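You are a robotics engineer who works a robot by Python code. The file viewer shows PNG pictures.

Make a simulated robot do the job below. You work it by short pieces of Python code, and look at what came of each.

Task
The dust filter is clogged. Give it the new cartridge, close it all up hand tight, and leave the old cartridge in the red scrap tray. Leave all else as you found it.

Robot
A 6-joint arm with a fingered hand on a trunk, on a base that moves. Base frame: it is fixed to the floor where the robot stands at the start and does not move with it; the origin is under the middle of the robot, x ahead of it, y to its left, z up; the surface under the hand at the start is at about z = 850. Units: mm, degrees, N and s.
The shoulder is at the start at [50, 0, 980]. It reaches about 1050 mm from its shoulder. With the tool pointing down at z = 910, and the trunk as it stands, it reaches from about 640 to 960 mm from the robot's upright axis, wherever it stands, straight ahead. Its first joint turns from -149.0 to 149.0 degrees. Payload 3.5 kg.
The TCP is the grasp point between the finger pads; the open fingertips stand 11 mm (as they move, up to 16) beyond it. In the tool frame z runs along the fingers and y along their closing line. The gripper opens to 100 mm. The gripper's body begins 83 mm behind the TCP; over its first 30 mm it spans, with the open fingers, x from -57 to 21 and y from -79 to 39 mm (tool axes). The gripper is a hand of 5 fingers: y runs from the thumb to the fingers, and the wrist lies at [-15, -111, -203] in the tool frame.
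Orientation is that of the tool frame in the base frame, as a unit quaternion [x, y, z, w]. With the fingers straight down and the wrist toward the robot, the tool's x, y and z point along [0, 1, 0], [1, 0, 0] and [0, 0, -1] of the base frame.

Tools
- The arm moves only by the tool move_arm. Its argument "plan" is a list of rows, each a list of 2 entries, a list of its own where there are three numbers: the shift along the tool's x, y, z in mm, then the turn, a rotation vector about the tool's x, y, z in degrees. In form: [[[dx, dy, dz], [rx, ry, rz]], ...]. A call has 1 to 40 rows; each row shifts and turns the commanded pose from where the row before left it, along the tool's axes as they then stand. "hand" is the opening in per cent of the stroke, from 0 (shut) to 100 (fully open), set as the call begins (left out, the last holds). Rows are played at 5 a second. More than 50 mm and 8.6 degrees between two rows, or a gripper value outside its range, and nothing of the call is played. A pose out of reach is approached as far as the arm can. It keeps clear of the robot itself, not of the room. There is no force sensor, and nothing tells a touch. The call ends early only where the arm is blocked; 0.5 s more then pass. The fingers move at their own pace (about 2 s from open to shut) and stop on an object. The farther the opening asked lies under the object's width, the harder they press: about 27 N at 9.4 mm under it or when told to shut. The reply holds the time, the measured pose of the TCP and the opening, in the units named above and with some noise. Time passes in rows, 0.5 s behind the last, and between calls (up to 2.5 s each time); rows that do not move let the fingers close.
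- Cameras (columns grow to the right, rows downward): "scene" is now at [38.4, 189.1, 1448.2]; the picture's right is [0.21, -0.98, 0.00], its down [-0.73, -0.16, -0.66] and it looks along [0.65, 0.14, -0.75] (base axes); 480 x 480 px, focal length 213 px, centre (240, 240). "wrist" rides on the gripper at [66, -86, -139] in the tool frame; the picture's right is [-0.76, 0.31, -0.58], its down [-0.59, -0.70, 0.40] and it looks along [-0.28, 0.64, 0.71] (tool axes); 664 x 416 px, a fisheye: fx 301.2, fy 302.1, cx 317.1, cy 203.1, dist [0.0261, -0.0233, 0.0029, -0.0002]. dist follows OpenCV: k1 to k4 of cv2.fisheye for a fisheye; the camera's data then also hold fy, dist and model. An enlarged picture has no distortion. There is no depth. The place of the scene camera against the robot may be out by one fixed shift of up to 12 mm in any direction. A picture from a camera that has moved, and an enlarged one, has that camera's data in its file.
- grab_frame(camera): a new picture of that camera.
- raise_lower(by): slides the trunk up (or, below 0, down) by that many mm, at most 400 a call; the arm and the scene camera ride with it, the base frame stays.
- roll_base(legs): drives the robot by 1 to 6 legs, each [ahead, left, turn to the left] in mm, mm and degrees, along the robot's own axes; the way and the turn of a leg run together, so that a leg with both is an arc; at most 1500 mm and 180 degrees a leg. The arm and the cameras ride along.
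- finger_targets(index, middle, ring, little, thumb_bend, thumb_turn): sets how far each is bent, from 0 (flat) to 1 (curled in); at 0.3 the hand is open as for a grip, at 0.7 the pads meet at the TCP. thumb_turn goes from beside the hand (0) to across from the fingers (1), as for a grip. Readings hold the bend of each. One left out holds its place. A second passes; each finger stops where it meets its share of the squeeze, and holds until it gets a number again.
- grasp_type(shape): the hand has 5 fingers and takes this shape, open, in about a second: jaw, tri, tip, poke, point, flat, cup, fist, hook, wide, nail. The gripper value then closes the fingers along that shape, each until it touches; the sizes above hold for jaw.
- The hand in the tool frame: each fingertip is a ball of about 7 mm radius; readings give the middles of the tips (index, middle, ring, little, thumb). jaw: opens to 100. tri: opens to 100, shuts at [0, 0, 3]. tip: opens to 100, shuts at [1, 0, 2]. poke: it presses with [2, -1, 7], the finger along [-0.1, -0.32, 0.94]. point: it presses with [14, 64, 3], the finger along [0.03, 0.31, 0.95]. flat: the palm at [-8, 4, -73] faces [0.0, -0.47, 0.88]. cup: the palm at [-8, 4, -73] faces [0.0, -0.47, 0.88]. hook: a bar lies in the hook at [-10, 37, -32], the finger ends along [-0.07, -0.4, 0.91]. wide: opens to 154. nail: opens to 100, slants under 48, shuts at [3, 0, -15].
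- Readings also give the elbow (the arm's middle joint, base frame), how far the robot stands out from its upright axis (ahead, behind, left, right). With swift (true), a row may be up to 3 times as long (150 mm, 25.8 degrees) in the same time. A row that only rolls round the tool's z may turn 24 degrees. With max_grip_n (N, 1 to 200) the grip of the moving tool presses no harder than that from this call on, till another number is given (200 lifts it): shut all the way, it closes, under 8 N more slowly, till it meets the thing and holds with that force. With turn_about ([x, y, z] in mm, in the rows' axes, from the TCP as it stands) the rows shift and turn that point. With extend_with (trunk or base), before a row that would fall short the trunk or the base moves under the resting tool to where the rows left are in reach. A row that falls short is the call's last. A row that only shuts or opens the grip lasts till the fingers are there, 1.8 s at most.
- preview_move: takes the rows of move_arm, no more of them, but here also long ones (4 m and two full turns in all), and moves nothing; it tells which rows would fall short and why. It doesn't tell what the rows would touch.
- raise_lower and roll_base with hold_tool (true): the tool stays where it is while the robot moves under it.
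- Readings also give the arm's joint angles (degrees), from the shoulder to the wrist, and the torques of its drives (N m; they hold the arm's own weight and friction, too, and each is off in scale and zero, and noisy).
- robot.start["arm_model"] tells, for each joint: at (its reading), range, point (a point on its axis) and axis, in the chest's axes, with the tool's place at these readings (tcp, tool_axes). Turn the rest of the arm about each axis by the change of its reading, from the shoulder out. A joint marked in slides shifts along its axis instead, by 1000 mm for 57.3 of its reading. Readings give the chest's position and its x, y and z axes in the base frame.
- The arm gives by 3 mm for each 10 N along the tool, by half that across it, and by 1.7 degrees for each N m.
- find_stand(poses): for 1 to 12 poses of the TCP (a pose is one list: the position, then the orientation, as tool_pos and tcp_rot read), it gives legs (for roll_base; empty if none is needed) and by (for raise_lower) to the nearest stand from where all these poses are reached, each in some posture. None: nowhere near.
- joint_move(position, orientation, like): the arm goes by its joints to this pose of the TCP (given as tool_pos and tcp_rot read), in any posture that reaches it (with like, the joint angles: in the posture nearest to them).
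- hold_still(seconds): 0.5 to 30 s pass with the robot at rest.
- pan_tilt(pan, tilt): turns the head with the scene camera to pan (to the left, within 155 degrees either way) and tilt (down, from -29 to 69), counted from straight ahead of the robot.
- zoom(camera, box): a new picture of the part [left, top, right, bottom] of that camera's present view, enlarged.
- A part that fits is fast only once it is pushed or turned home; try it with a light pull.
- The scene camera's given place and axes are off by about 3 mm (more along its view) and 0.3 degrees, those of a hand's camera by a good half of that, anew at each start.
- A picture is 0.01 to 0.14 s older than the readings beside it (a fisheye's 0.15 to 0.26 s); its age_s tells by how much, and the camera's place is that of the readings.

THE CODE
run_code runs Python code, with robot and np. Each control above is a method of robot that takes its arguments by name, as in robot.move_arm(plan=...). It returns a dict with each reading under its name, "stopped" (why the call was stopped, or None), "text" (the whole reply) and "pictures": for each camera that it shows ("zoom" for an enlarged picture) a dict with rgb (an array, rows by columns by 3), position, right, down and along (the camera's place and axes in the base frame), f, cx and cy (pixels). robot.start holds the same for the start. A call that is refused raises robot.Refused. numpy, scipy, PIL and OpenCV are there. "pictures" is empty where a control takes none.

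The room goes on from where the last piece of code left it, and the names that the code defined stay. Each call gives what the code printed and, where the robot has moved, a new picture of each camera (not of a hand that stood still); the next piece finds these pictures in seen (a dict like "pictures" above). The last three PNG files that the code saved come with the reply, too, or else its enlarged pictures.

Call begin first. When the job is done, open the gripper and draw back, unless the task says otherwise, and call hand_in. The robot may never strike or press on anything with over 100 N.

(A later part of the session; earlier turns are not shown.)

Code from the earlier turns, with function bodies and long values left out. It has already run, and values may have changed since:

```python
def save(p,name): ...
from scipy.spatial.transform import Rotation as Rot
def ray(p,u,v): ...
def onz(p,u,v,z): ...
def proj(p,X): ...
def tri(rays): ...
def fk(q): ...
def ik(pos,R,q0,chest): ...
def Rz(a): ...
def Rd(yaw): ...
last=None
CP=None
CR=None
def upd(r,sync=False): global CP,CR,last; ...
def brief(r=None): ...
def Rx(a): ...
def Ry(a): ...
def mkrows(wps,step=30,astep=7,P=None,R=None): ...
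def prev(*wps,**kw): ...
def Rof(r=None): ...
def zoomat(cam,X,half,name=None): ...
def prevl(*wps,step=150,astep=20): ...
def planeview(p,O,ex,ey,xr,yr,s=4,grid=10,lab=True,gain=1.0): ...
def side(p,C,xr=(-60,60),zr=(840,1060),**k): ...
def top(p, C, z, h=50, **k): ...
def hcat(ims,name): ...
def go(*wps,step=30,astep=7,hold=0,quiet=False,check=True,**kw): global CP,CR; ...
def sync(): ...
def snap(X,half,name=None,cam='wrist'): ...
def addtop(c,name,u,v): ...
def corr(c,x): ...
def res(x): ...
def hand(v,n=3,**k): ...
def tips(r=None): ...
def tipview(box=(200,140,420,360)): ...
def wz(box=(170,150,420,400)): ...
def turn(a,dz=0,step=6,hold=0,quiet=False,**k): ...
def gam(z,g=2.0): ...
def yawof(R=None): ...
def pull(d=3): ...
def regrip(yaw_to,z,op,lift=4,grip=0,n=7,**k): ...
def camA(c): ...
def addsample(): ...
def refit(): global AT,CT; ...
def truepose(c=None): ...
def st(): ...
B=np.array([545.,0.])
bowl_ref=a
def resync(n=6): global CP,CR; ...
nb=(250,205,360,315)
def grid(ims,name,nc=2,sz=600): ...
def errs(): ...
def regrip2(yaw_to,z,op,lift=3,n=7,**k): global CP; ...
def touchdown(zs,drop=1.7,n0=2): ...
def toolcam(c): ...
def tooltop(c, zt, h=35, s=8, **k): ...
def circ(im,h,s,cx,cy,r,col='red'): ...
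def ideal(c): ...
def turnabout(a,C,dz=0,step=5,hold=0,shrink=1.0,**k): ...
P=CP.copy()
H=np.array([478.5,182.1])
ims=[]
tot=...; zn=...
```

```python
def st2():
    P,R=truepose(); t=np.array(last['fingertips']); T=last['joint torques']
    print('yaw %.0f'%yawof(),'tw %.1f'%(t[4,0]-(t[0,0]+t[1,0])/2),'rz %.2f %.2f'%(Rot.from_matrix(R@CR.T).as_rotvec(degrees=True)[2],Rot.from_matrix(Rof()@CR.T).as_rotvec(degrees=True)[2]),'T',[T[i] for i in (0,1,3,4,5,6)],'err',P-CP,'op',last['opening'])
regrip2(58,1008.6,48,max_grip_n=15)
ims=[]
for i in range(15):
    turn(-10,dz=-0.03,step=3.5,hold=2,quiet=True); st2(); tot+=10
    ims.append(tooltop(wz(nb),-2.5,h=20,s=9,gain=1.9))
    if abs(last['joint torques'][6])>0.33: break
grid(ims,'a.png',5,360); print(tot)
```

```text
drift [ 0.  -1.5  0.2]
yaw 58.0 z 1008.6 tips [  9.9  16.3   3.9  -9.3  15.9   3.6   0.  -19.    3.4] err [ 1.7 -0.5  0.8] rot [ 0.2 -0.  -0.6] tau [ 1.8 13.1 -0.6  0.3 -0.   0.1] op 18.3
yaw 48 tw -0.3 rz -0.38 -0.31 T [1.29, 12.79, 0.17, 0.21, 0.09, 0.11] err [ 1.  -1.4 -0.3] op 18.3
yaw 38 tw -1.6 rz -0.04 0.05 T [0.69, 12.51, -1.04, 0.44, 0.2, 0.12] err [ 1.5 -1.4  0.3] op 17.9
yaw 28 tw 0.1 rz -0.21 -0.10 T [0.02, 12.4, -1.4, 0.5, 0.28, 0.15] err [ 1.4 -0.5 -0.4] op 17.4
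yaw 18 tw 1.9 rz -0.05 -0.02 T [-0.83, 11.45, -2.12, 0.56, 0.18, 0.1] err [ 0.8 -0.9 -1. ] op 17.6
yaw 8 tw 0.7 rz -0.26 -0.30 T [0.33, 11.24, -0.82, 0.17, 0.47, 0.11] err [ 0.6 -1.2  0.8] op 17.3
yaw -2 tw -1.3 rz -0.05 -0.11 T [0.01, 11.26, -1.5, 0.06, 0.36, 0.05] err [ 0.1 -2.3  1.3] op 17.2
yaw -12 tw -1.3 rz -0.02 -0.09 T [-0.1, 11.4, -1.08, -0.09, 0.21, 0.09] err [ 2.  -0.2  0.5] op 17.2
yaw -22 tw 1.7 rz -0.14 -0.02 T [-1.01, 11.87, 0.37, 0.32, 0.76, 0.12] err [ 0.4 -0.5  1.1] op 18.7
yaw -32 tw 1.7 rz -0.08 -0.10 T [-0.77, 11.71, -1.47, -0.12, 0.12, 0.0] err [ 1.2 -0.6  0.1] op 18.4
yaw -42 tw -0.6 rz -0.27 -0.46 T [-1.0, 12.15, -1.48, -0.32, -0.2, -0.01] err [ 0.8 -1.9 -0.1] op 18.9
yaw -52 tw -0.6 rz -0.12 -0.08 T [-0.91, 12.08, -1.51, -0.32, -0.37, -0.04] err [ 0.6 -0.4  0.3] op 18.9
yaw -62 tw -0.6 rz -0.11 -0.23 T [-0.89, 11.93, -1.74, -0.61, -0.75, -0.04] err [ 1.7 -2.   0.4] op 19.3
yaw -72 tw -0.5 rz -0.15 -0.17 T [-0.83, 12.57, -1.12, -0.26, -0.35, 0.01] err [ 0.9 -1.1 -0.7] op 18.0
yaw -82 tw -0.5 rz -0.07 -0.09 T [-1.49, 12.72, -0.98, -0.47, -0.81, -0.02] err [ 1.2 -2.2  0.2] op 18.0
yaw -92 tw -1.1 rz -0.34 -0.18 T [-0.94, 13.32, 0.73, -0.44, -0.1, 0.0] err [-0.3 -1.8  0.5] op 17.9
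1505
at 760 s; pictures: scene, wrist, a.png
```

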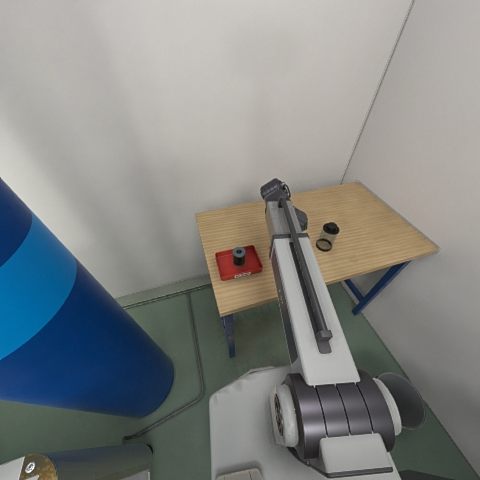

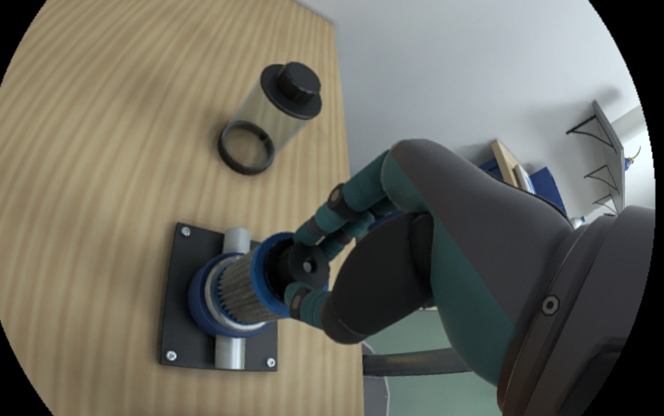

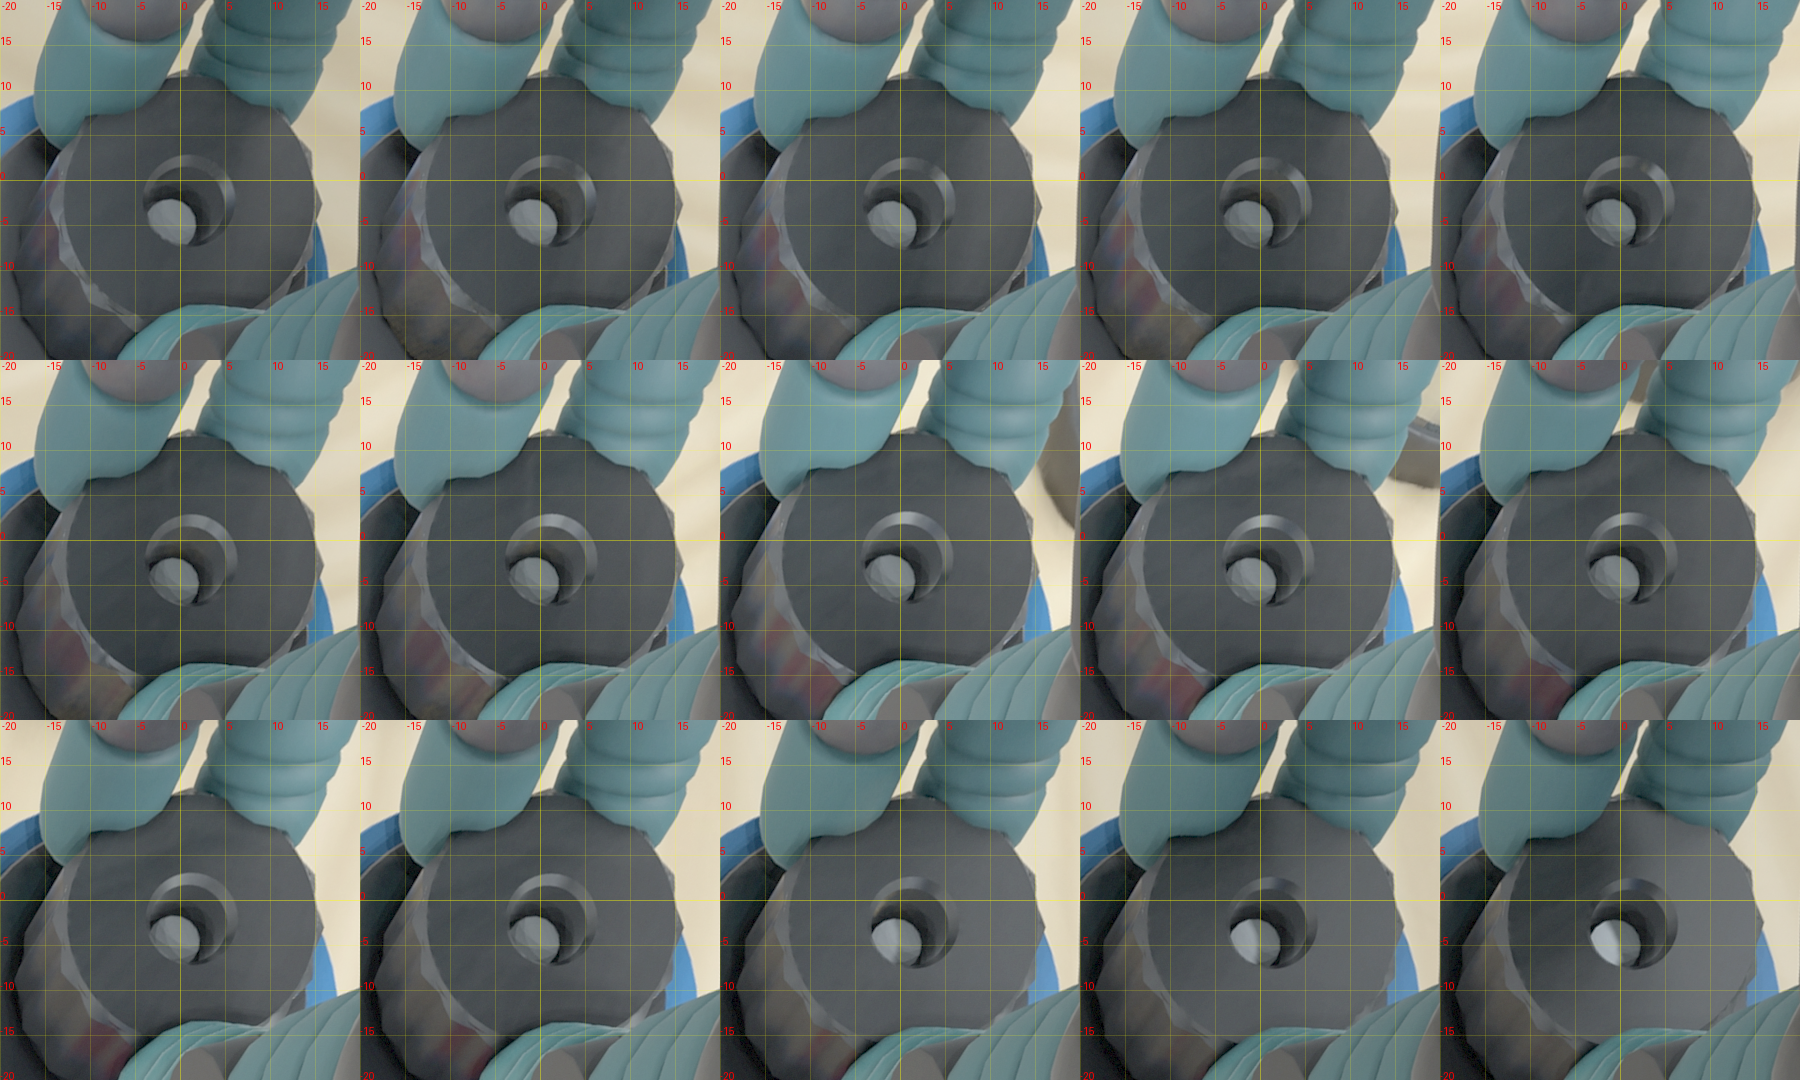

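```python
regrip2(58,1008.4,48,max_grip_n=15)
ims=[]
for i in range(15):
    turn(-10,dz=-0.03,step=3.5,hold=2,quiet=True); st2(); tot+=10
    ims.append(tooltop(wz(nb),-2.5,h=20,s=9,gain=1.9))
    if abs(last['joint torques'][6])>0.33: break
grid(ims,'a.png',5,360); print(tot)
```

```text
drift [-0.4 -1.2  0.6]
yaw 58.0 z 1008.4 tips [  8.4  17.3   2.6  -7.8  15.6   4.4   0.6 -20.1   3.8] err [ 1.1 -1.1  1.8] rot [-0.1 -0.  -0.4] tau [ 0.6 13.9 -0.9  0.7  0.   0.1] op 20.5
yaw 48 tw -0.4 rz -0.01 0.06 T [1.65, 12.44, -0.27, 0.47, 0.29, 0.08] err [ 0.2 -1.6  0.7] op 20.5
yaw 38 tw -1.2 rz 0.00 0.05 T [0.22, 12.41, -0.54, 0.7, 0.18, 0.21] err [ 1.7 -2.   0.1] op 20.3
yaw 28 tw 0.4 rz 0.17 0.15 T [0.26, 11.85, -1.08, 0.74, 0.16, 0.33] err [ 0.7 -1.1 -0.2] op 20.3
yaw 18 tw 0.4 rz 0.26 0.14 T [0.97, 12.14, 1.57, -0.03, 1.28, 0.2] err [ 1.  -1.2  0.6] op 20.0
yaw 8 tw -0.1 rz 0.07 0.11 T [1.79, 12.74, 1.04, -0.38, 1.26, 0.24] err [ 2.  -0.7  0.2] op 20.1
yaw -2 tw -0.3 rz 0.49 0.54 T [2.38, 12.09, -0.38, -0.83, 0.64, 0.21] err [ 0.4 -0.5  1.1] op 19.9
yaw -12 tw -1.7 rz 0.41 0.39 T [1.44, 12.17, -1.14, -0.82, 0.39, 0.33] err [1.8 0.3 0.7] op 19.8
yaw -22 tw 2.9 rz 0.16 0.24 T [3.45, 11.82, -3.2, -1.9, -0.62, 0.1] err [1.7 0.7 0.7] op 19.8
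yaw -32 tw -1.1 rz 0.43 0.41 T [4.35, 11.51, -3.03, -2.08, -1.02, 0.05] err [2.9 1.  0.5] op 19.2
yaw -42 tw 0.9 rz 0.31 0.52 T [1.42, 11.57, -1.46, -1.32, -0.42, 0.14] err [ 2.1 -2.1  0. ] op 18.5
yaw -52 tw -0.1 rz 0.46 0.54 T [2.39, 10.22, -4.97, -1.14, -1.88, 0.06] err [ 2.7 -0.1  1.5] op 18.3
yaw -62 tw 2.8 rz 0.39 0.49 T [0.85, 12.3, -1.75, -1.11, -0.59, 0.19] err [ 1.6 -0.8  0.6] op 18.8
yaw -72 tw -1.2 rz 0.41 0.42 T [0.32, 11.65, -3.49, -0.76, -1.54, 0.13] err [ 2.4 -0.7  0.2] op 19.0
yaw -82 tw 5.0 rz 0.56 0.49 T [0.34, 11.44, -6.73, -0.6, -2.94, -0.09] err [ 4.3 -0.9  0.7] op 20.0
yaw -92 tw 0.2 rz 0.61 0.62 T [-0.43, 11.35, -9.08, -0.13, -3.85, -0.09] err [ 5.6 -2.1  0.4] op 18.8
1655
at 790 s; pictures: scene, wrist, a.png
```

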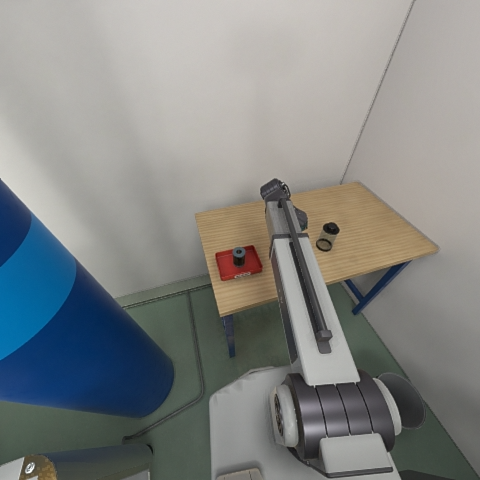

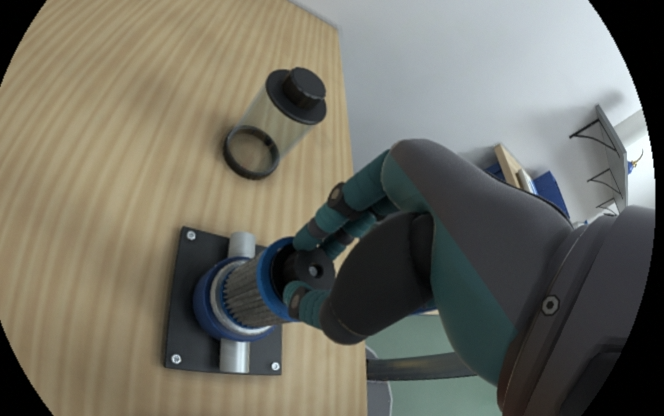

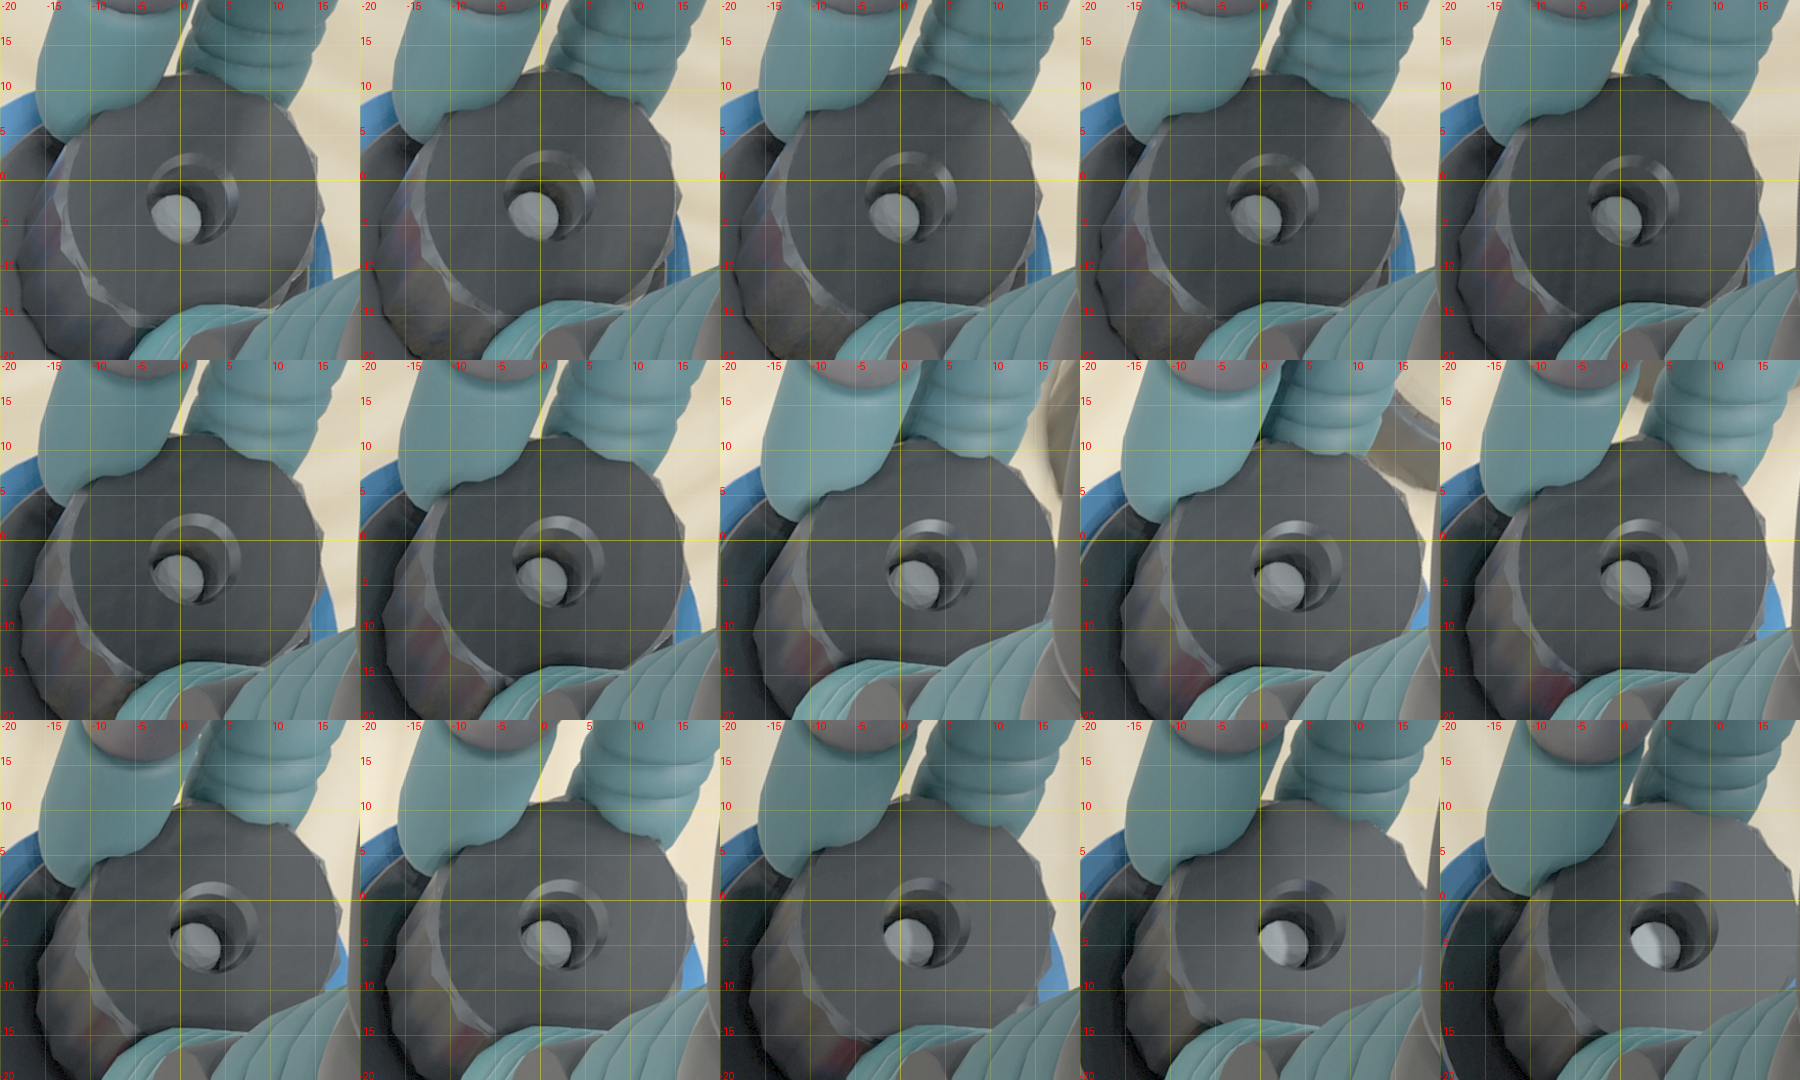

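```python
hand(50,6); go(hold=1,quiet=True); st()
go(([*H,1014],None),quiet=True,check=False)
turn(122,step=8,quiet=True)
def refview(z=1025,yaw=30):
    go(([*H,z+4],Rd(yaw)),quiet=True,check=False); go(([*H,z],Rd(yaw)),hold=3,quiet=True,check=False)
    return wz((235,205,355,325))
r0=refview(); st()
go(([*H,1008.4],None),step=8,hold=1,quiet=True,check=False)
hand(0,8,max_grip_n=200); st2()
ims=[tooltop(wz(nb),-2.5,h=20,s=9,gain=1.9)]
for i in range(5):
    turn(-7,step=2.5,hold=2,quiet=True); st2()
    ims.append(tooltop(wz(nb),-2.5,h=20,s=9,gain=1.9))
    if np.linalg.norm(errs()[:2]-[0,-1.2])>4: break
hand(50,7)
go((CP+[0,0,8],None),quiet=True,check=False)
r1=refview(); st()
grid(ims,'a.png',3,400)
hcat([tooltop(q,14,h=20,s=14,gain=1.9) for q in (r0,r1)],'b.png')
```

```text
yaw -92.0 z 1008.0 tips [  8.8  31.7   3.7  -8.9  32.2   4.2   0.  -33.2   3.7] err [ 0.5 -0.5  1.1] rot [-0.3  0.1 -0.1] tau [ 0.1 13.6  1.  -0.8 -0.   0. ] op 53.0
yaw 30.0 z 1025.0 tips [  8.8  31.7   3.7  -8.9  32.2   4.2   0.  -33.2   3.7] err [-0.3 -1.1  0.9] rot [ 0.   0.2 -0.3] tau [-0.1 11.9  1.7  0.8  0.7  0.2] op 53.0
yaw 30 tw 1.8 rz -0.22 -0.26 T [-2.39, 12.31, 1.98, 1.85, 1.1, 0.29] err [-1.4 -3.5  1.4] op 18.9
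yaw 23 tw -1.7 rz -0.29 -0.32 T [-1.9, 13.49, 2.78, 1.39, 1.4, 0.38] err [-0.8 -2.5  0.5] op 18.4
yaw 16 tw -2.7 rz 0.25 0.26 T [-0.64, 12.55, 3.69, 0.76, 1.67, 0.31] err [-0.3 -1.9  0.3] op 18.5
yaw 9 tw -2.7 rz 0.43 0.49 T [-1.71, 11.04, 1.24, 1.28, 0.91, 0.49] err [-0.1 -2.1  1.5] op 18.1
yaw 2 tw -1.9 rz 0.63 0.43 T [-5.0, 12.64, 2.48, 2.66, 1.73, 0.76] err [-1.4 -4.2  1. ] op 18.3
yaw -5 tw -2.5 rz -0.33 -0.27 T [-11.2, 12.3, 5.02, 4.85, 2.18, 0.97] err [-2.3 -8.5  1.6] op 15.9
yaw 30.0 z 1025.0 tips [  8.   31.7   4.3  -8.9  33.1   4.9  -0.5 -32.4   3.7] err [ 1.5 -1.4  1.4] rot [ 0.2  0.  -0. ] tau [-0.2 12.4  1.2  0.8  0.7  0.2] op 52.7
at 815 s; pictures: scene, wrist, a.png, b.png
```

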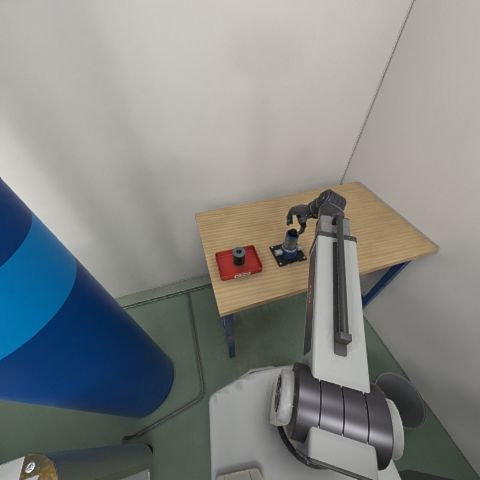

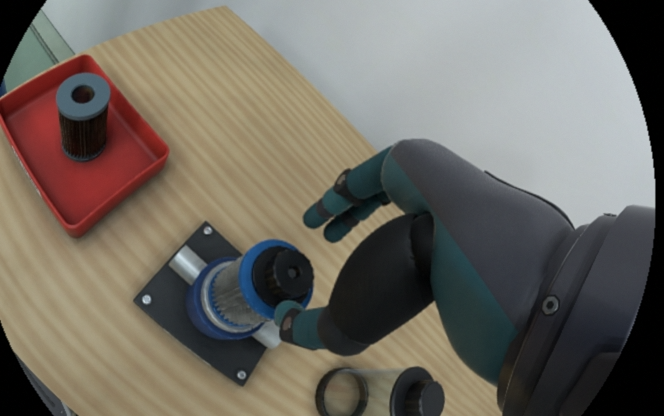

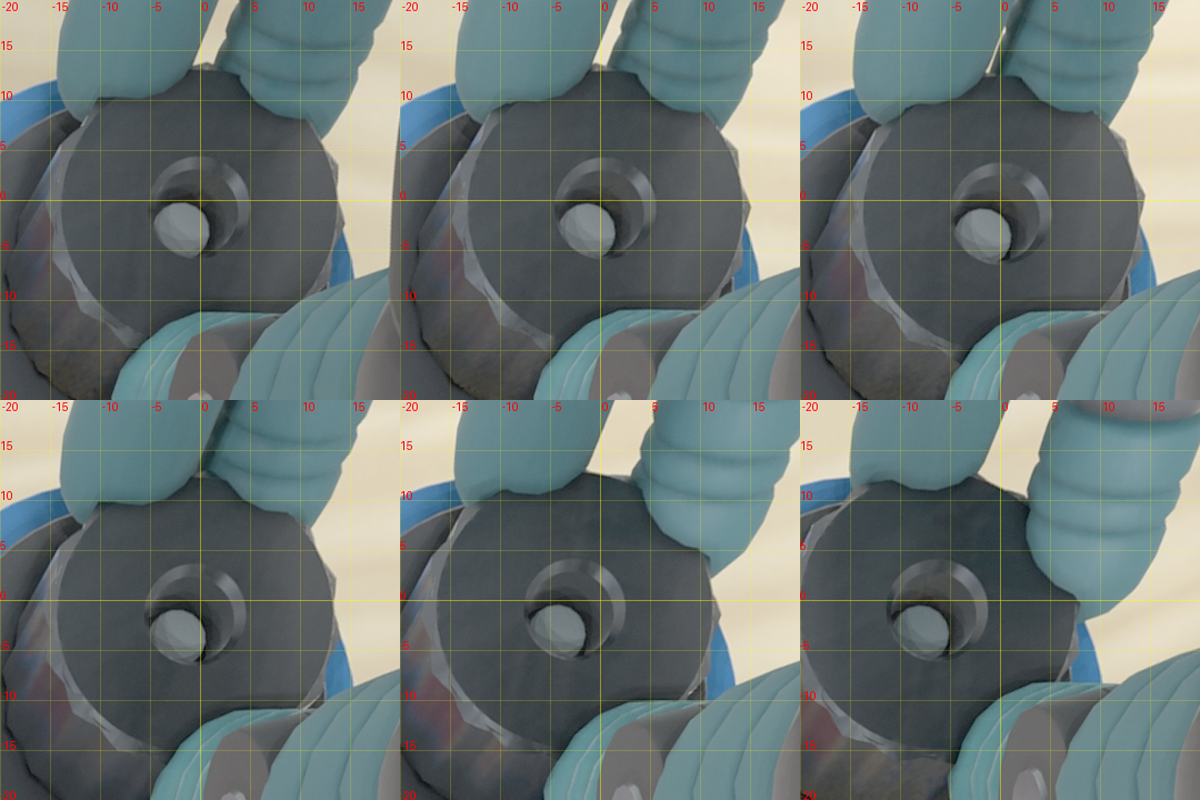

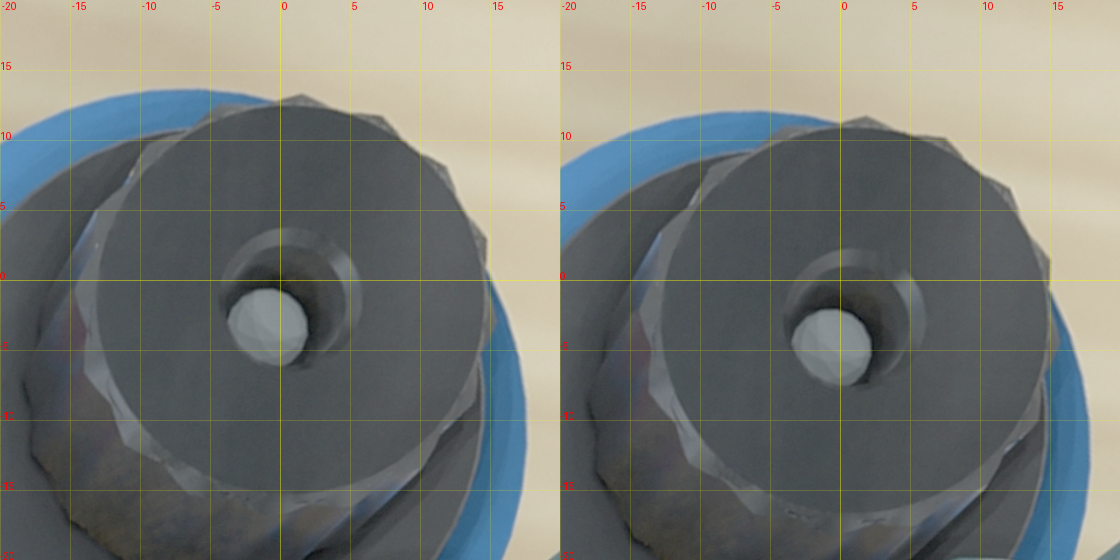

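```python
go((CP+[0,0,40],None),step=12,quiet=True)
resync(6)
hand(70,2)
go(([*B,1065],Rd(20)),step=15,quiet=True)
go(([*B,1030],None),step=10,hold=3,quiet=True); st()
c=wz((200,190,370,360))
hcat([circ(tooltop(c,1030-994.5,h=45,s=7,gain=1.6),45,7,1,-2,19.5),gam(zoomat('scene',[*B,920],30),1.3)],'a.png')
```

```text
offset [ 0.7 -1.3  0.8] [-0.2 -1.4  1.2] sd [0.7 0.4 0.6] [1.  0.7 0.5] [ 0.3  0.  -0.1]
yaw 20.0 z 1030.0 tips [  8.9  42.3   3.9  -8.5  42.7   3.4  -0.5 -43.6   2.9] err [-1.3 -1.1 -0.6] rot [-0.3  0.2  0.1] tau [-0.6 15.   1.4  0.9  0.5  0. ] op 69.8
at 825 s; pictures: scene, wrist, a.png
```

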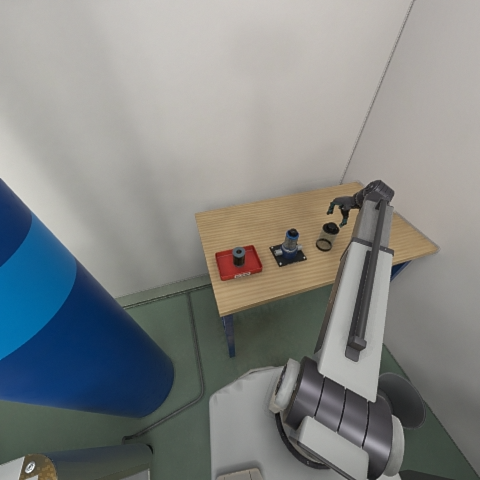

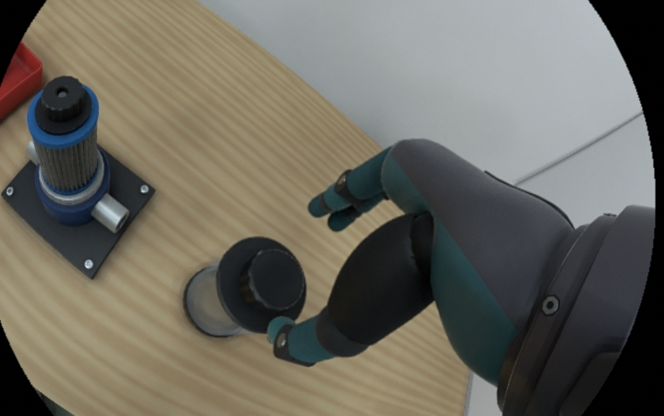

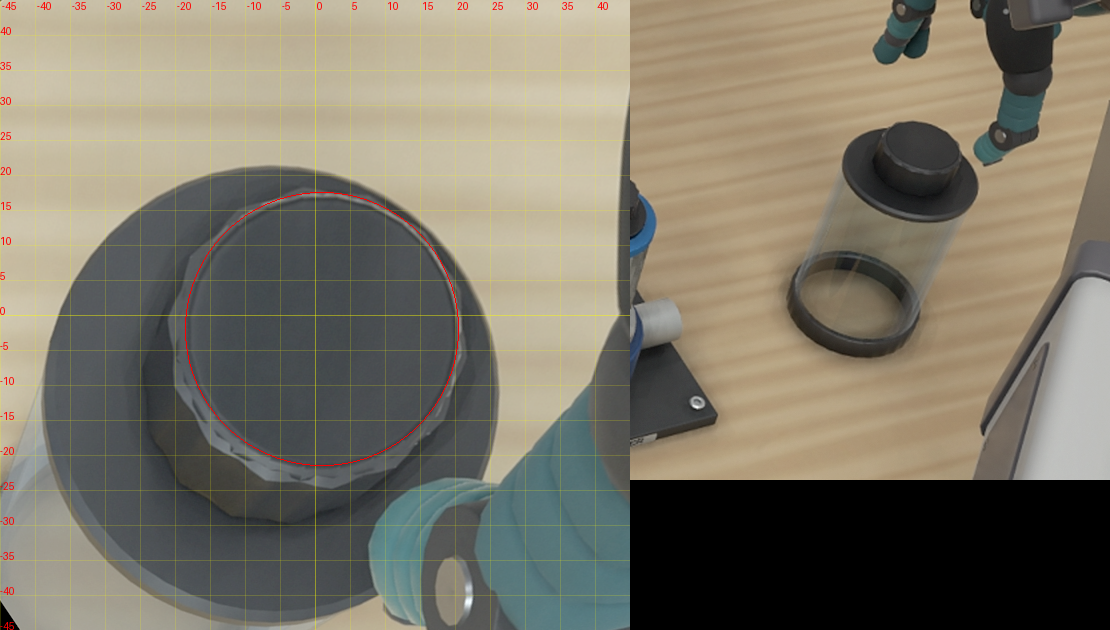

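```python
go(([*B,987],None),step=8,hold=2,quiet=True); st()
bb=(170,200,330,360)
b0=wz(bb)
hand(0,8,max_grip_n=22); go(hold=1,quiet=True); st()
b1=wz(bb)
go((CP+[0,0,20],None),step=5,hold=3,quiet=True); st()
b2=wz(bb)
grid([circ(tooltop(q,-7.5,h=45,s=5,gain=1.6),45,5,1,-2,19.5) for q in (bowl_ref,b0,b1,b2)]+[circ(tooltop(q,136.5,h=45,s=5,gain=1.3),45,5,1,-2,39) for q in (bowl_ref,b0,b1,b2)],'a.png',4,450)
```

```text
yaw 20.0 z 987.0 tips [  8.9  42.3   3.9  -8.5  42.7   3.4  -0.5 -43.6   2.9] err [-1.2 -1.2  0.9] rot [-0.2  0.2  0. ] tau [-0.4 15.1 -0.2  0.7  0.6  0.1] op 69.8
yaw 20.0 z 987.0 tips [  8.9  22.3   4.4  -8.6  21.9   3.2  -0.4 -26.9   2.7] err [-1.1 -1.2  0.7] rot [-0.2  0.3  0. ] tau [-0.2 15.1 -0.2  0.8  0.7  0.1] op 31.8
yaw 20.0 z 1007.0 tips [  8.2  21.8   3.6  -8.5  20.7   4.6  -0.4 -26.9   2.7] err [-0.1  1.2 -0.1] rot [-0.2  0.2  0. ] tau [-0.4 15.6  0.5  0.9  0.7  0.1] op 30.7
at 832 s; pictures: scene, wrist, a.png
```

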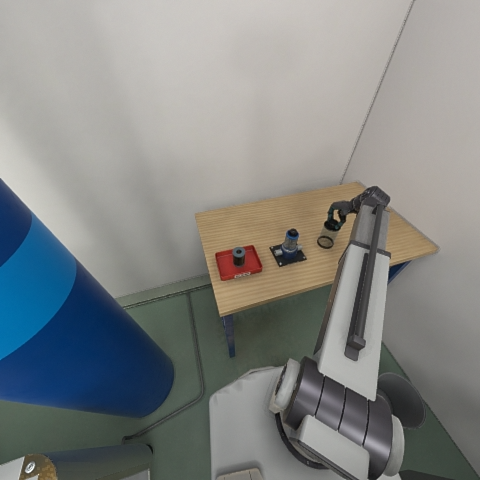

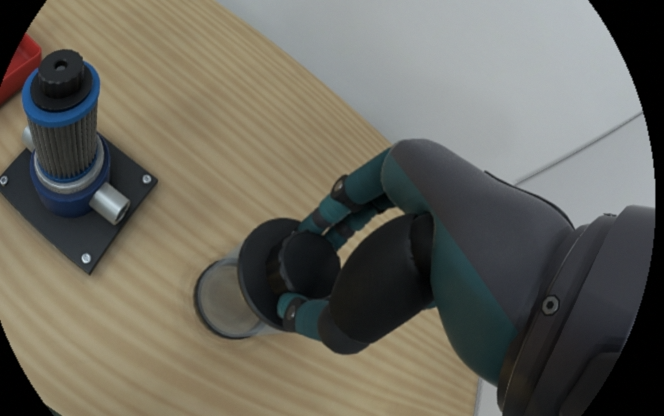

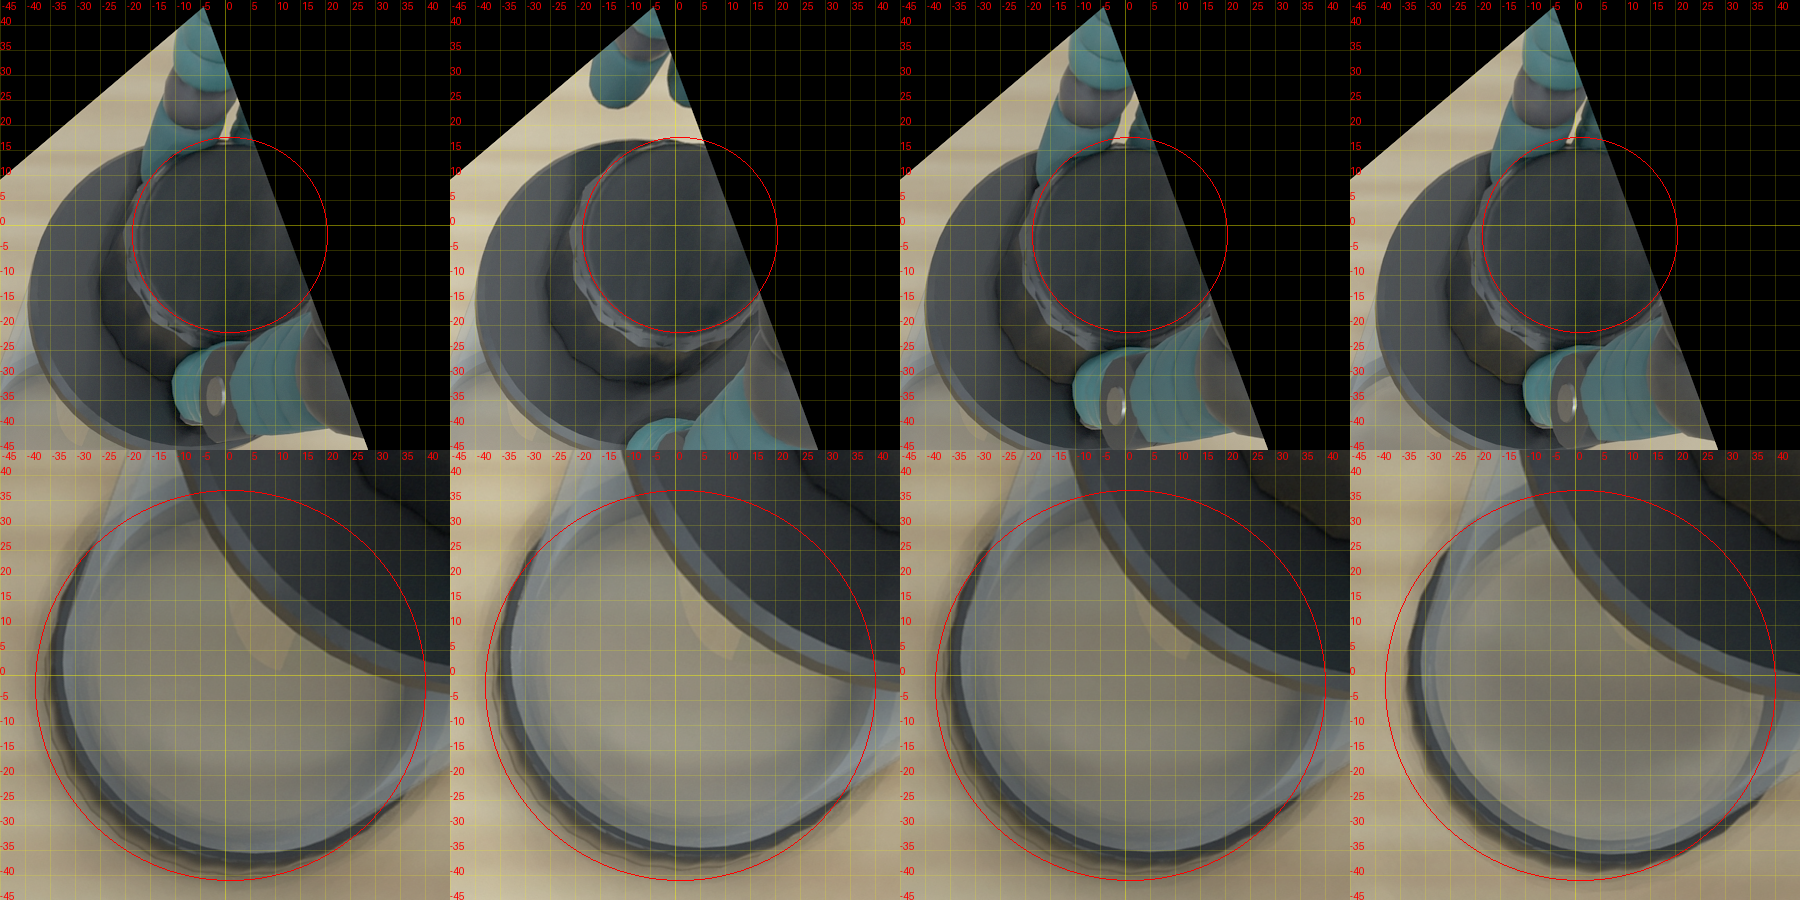

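```python
H=np.array([478.8,180.7])
go(([*B,1180],None),step=15,quiet=True)
go(([*H,1180],Rd(30)),step=15,astep=4,quiet=True)
go(([*H,1165],None),step=5,hold=4,quiet=True); st()
b3=wz(bb)
ims=[circ(tooltop(b3,136.5,h=45,s=6,gain=1.3),45,6,3.5,1.2,39),circ(tooltop(b3,1165-992,h=45,s=6,gain=1.3),45,6,1,-2,28),gam(zoomat('scene',[*H,1030],40),1.2)]
grid(ims,'a.png',3,540)
```

```text
yaw 30.0 z 1165.0 tips [  8.2  21.8   3.6  -8.5  20.7   4.6  -0.4 -26.9   2.7] err [ 0.9  0.9 -0.9] rot [0.  0.3 0. ] tau [-0.6 13.1  7.5  0.9  1.   0.1] op 30.6
at 840 s; pictures: scene, wrist, a.png
```

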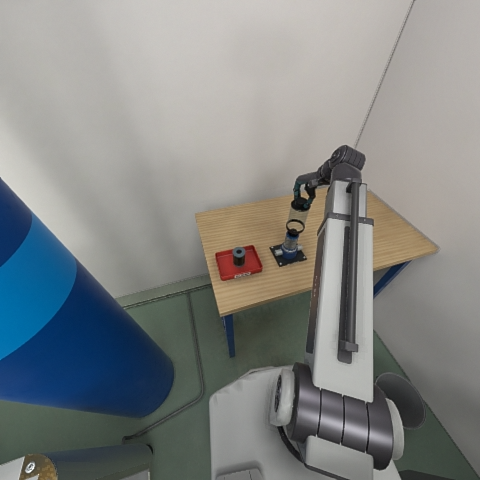

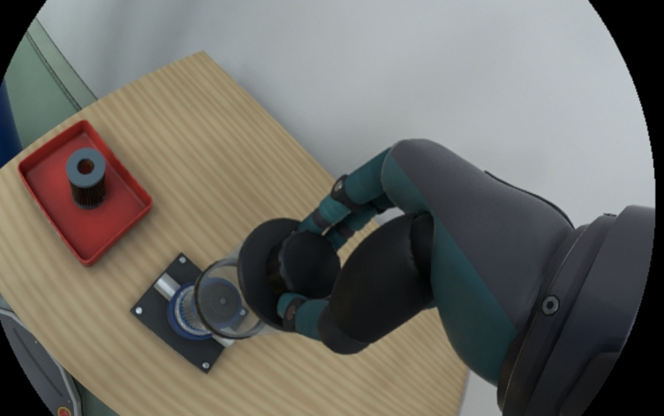

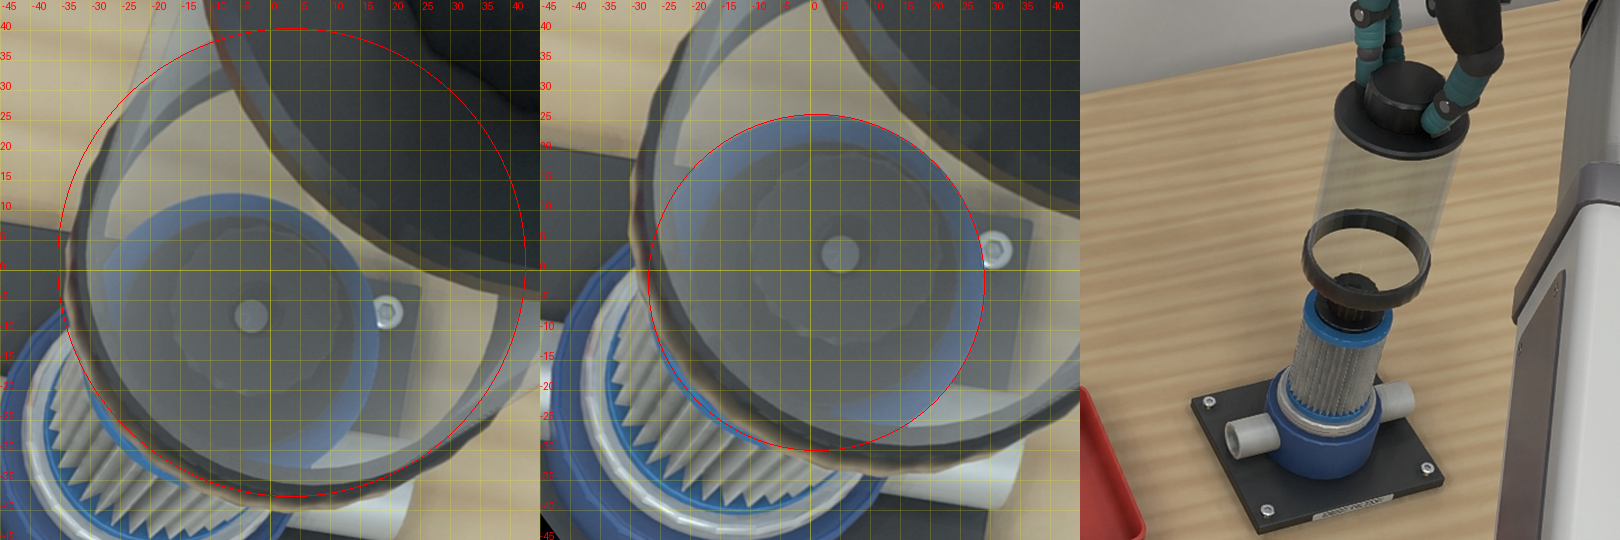

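```python
Rb=CR@Ry(0.8)
print((Rb@[0,0,137]-CR@[0,0,137])@CR)
go(([*(H+0.3*CR[:2,0]),1165],Rb),hold=1,quiet=True,check=False)
go((CP-[0,0,40],None),step=5,hold=1,quiet=True); st()
go(([CP[0],CP[1],1058],None),step=7,hold=4,quiet=True); st()
b4=wz(bb)
ims=[circ(tooltop(b4,137.5,h=48,s=6,gain=1.3),48,6,3.3,-2,38),circ(tooltop(b4,1058-897,h=48,s=6,gain=1.3),48,6,3.3,-2,39.5),gam(zoomat('scene',[*H,930],16),1.2)]
grid(ims,'a.png',3,576)
```

```text
[ 1.9 -0.  -0. ]
yaw 30.0 z 1125.0 tips [ 10.1  20.6   3.9  -8.5  20.7   4.6  -0.4 -26.9   2.7] err [ 2.  -1.  -1.9] rot [-0.2  0.3  0.1] tau [-0.2 13.   5.3  0.9  0.9  0. ] op 31.0
yaw 30.0 z 1058.0 tips [ 10.2  22.    4.1  -8.5  20.7   4.6   0.6 -27.5   3.2] err [ 1.1  0.  -1.1] rot [-0.2  0.4  0.1] tau [ 0.  13.5  3.1  1.   0.8  0.2] op 31.1
at 845 s; pictures: scene, wrist, a.png
```

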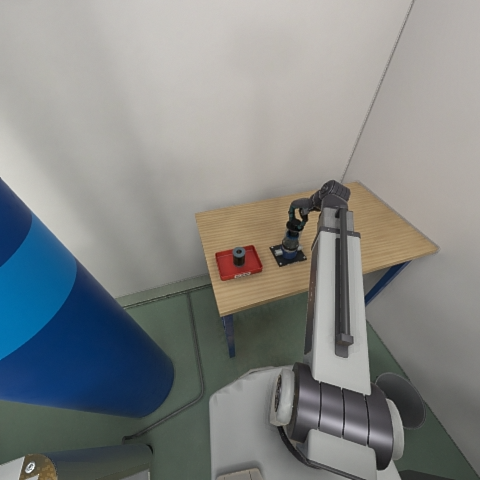

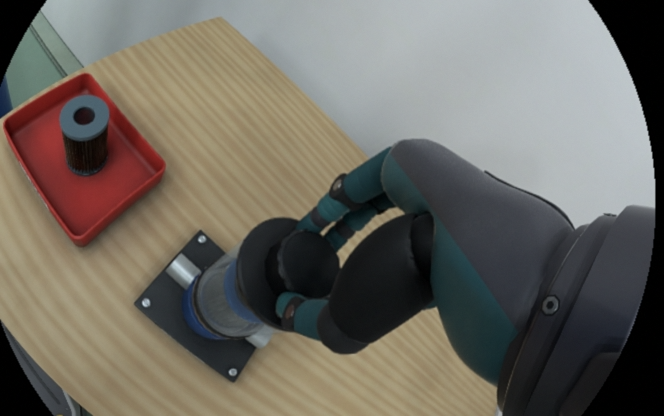

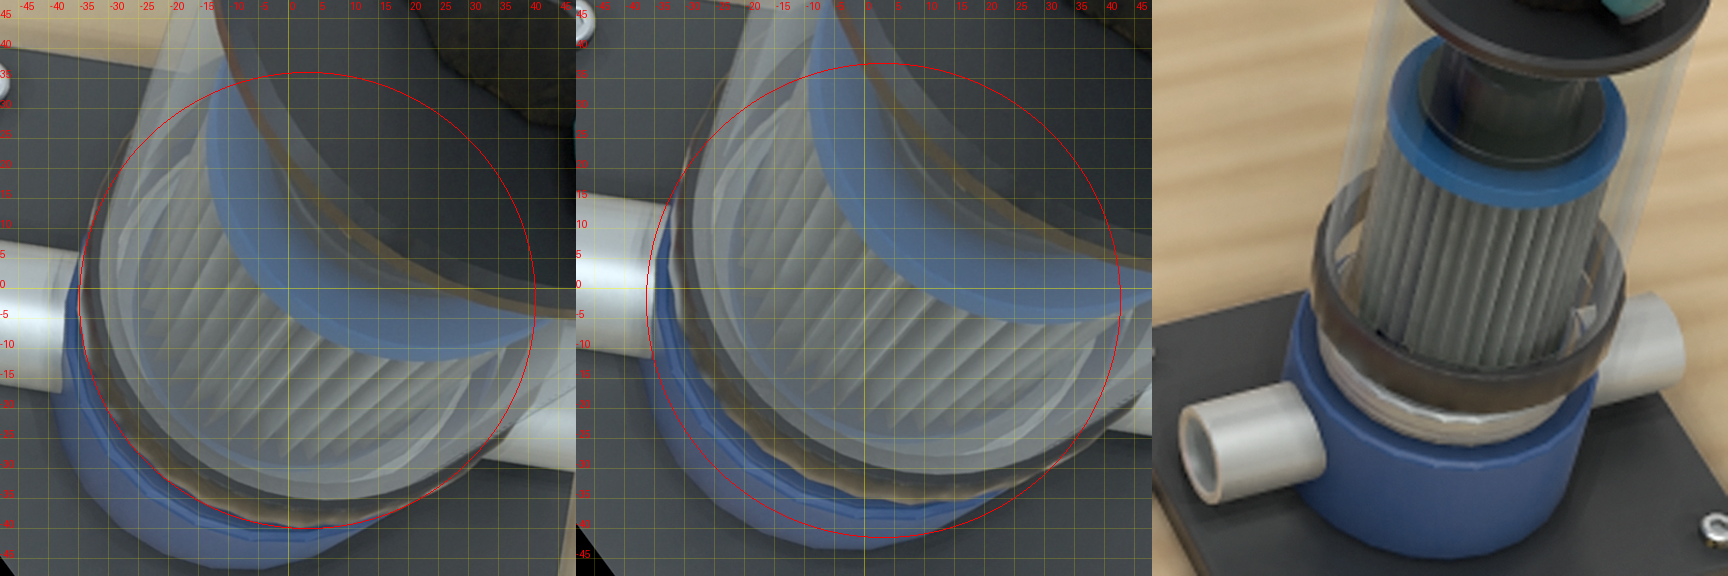

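```python
go((CP+np.r_[0.7*CR[:2,1],0],None),quiet=True,check=False)
ok=touchdown([1055,1053,1051,1049.5,1048,1046.5,1045,1043.5,1042,1040.5,1039,1037.5],drop=2.3)
b5=wz(bb)
grid([gam(b5,1.3),gam(zoomat('scene',[*H,930],16),1.2)],'a.png',2,576)
```

```text
yaw 30.0 z 1055.0 tips [ 10.2  22.    4.1  -8.5  20.7   4.6   0.6 -27.5   3.2] err [ 2.   0.2 -0.5] rot [-0.2  0.2  0. ] tau [-0.3 13.1  2.8  0.9  0.8  0.2] op 31.1
yaw 30.0 z 1053.0 tips [ 10.2  22.    4.1  -8.5  20.7   4.6   0.6 -27.5   3.2] err [ 0.6 -0.8 -0.7] rot [-0.2  0.4  0. ] tau [ 0.2 13.2  2.7  1.   0.8  0. ] op 31.1
yaw 30.0 z 1051.0 tips [ 10.2  22.    4.1  -8.5  20.7   4.6   0.6 -27.5   3.2] err [ 1.3 -0.2 -1.5] rot [-0.3  0.3  0. ] tau [-0.2 13.5  2.1  1.   0.9  0.1] op 31.1
yaw 30.0 z 1049.5 tips [  9.7  20.4   4.1  -8.5  20.7   4.6   0.6 -27.5   3.2] err [1.3 0.9 0.4] rot [-0.2  0.4  0. ] tau [-0.2 13.7  2.1  1.   0.9  0.2] op 31.1
yaw 30.0 z 1048.0 tips [  8.1  20.4   3.7  -8.5  20.7   4.6  -0.1 -28.9   3.7] err [ 0.7  0.3 -0.7] rot [-0.2  0.2 -0.1] tau [ 0.2 13.6  2.7  1.   0.9  0.1] op 30.7
yaw 30.0 z 1046.5 tips [  8.1  20.4   3.7  -8.5  20.7   4.6  -0.1 -28.9   3.7] err [ 1.3  0.4 -1.7] rot [-0.2  0.4  0. ] tau [-0.3 13.7  2.4  0.9  0.8  0.1] op 30.7
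yaw 30.0 z 1045.0 tips [  8.1  20.4   3.7  -8.1  21.3   2.6  -0.1 -28.9   3.7] err [ 0.7 -0.8 -0.2] rot [-0.2  0.3  0. ] tau [ 0.  13.1  1.6  1.   0.8  0.1] op 30.7
yaw 30.0 z 1043.5 tips [  9.4  22.3   3.9  -9.1  21.4   3.    1.4 -26.9   2.9] err [ 2.  -0.6 -1. ] rot [-0.3  0.3 -0. ] tau [-0.5 12.1  1.6  0.7  0.5  0.1] op 30.1
yaw 30.0 z 1042.0 tips [  9.4  22.3   3.9  -9.1  21.4   3.    1.4 -26.9   2.9] err [ 1.9 -0.6  0.4] rot [-0.3  0.2 -0. ] tau [ 0.1 11.7 -0.   0.6 -0.2  0.1] op 30.2
yaw 30.0 z 1040.5 tips [  9.4  22.3   3.9  -9.1  21.4   3.    0.6 -27.5   2.6] err [ 1.6 -0.5  1.5] rot [-0.3  0.3 -0. ] tau [-0.5  9.5 -0.6  0.  -0.7 -0.1] op 30.7
contact
at 851 s; pictures: scene, wrist, a.png
```

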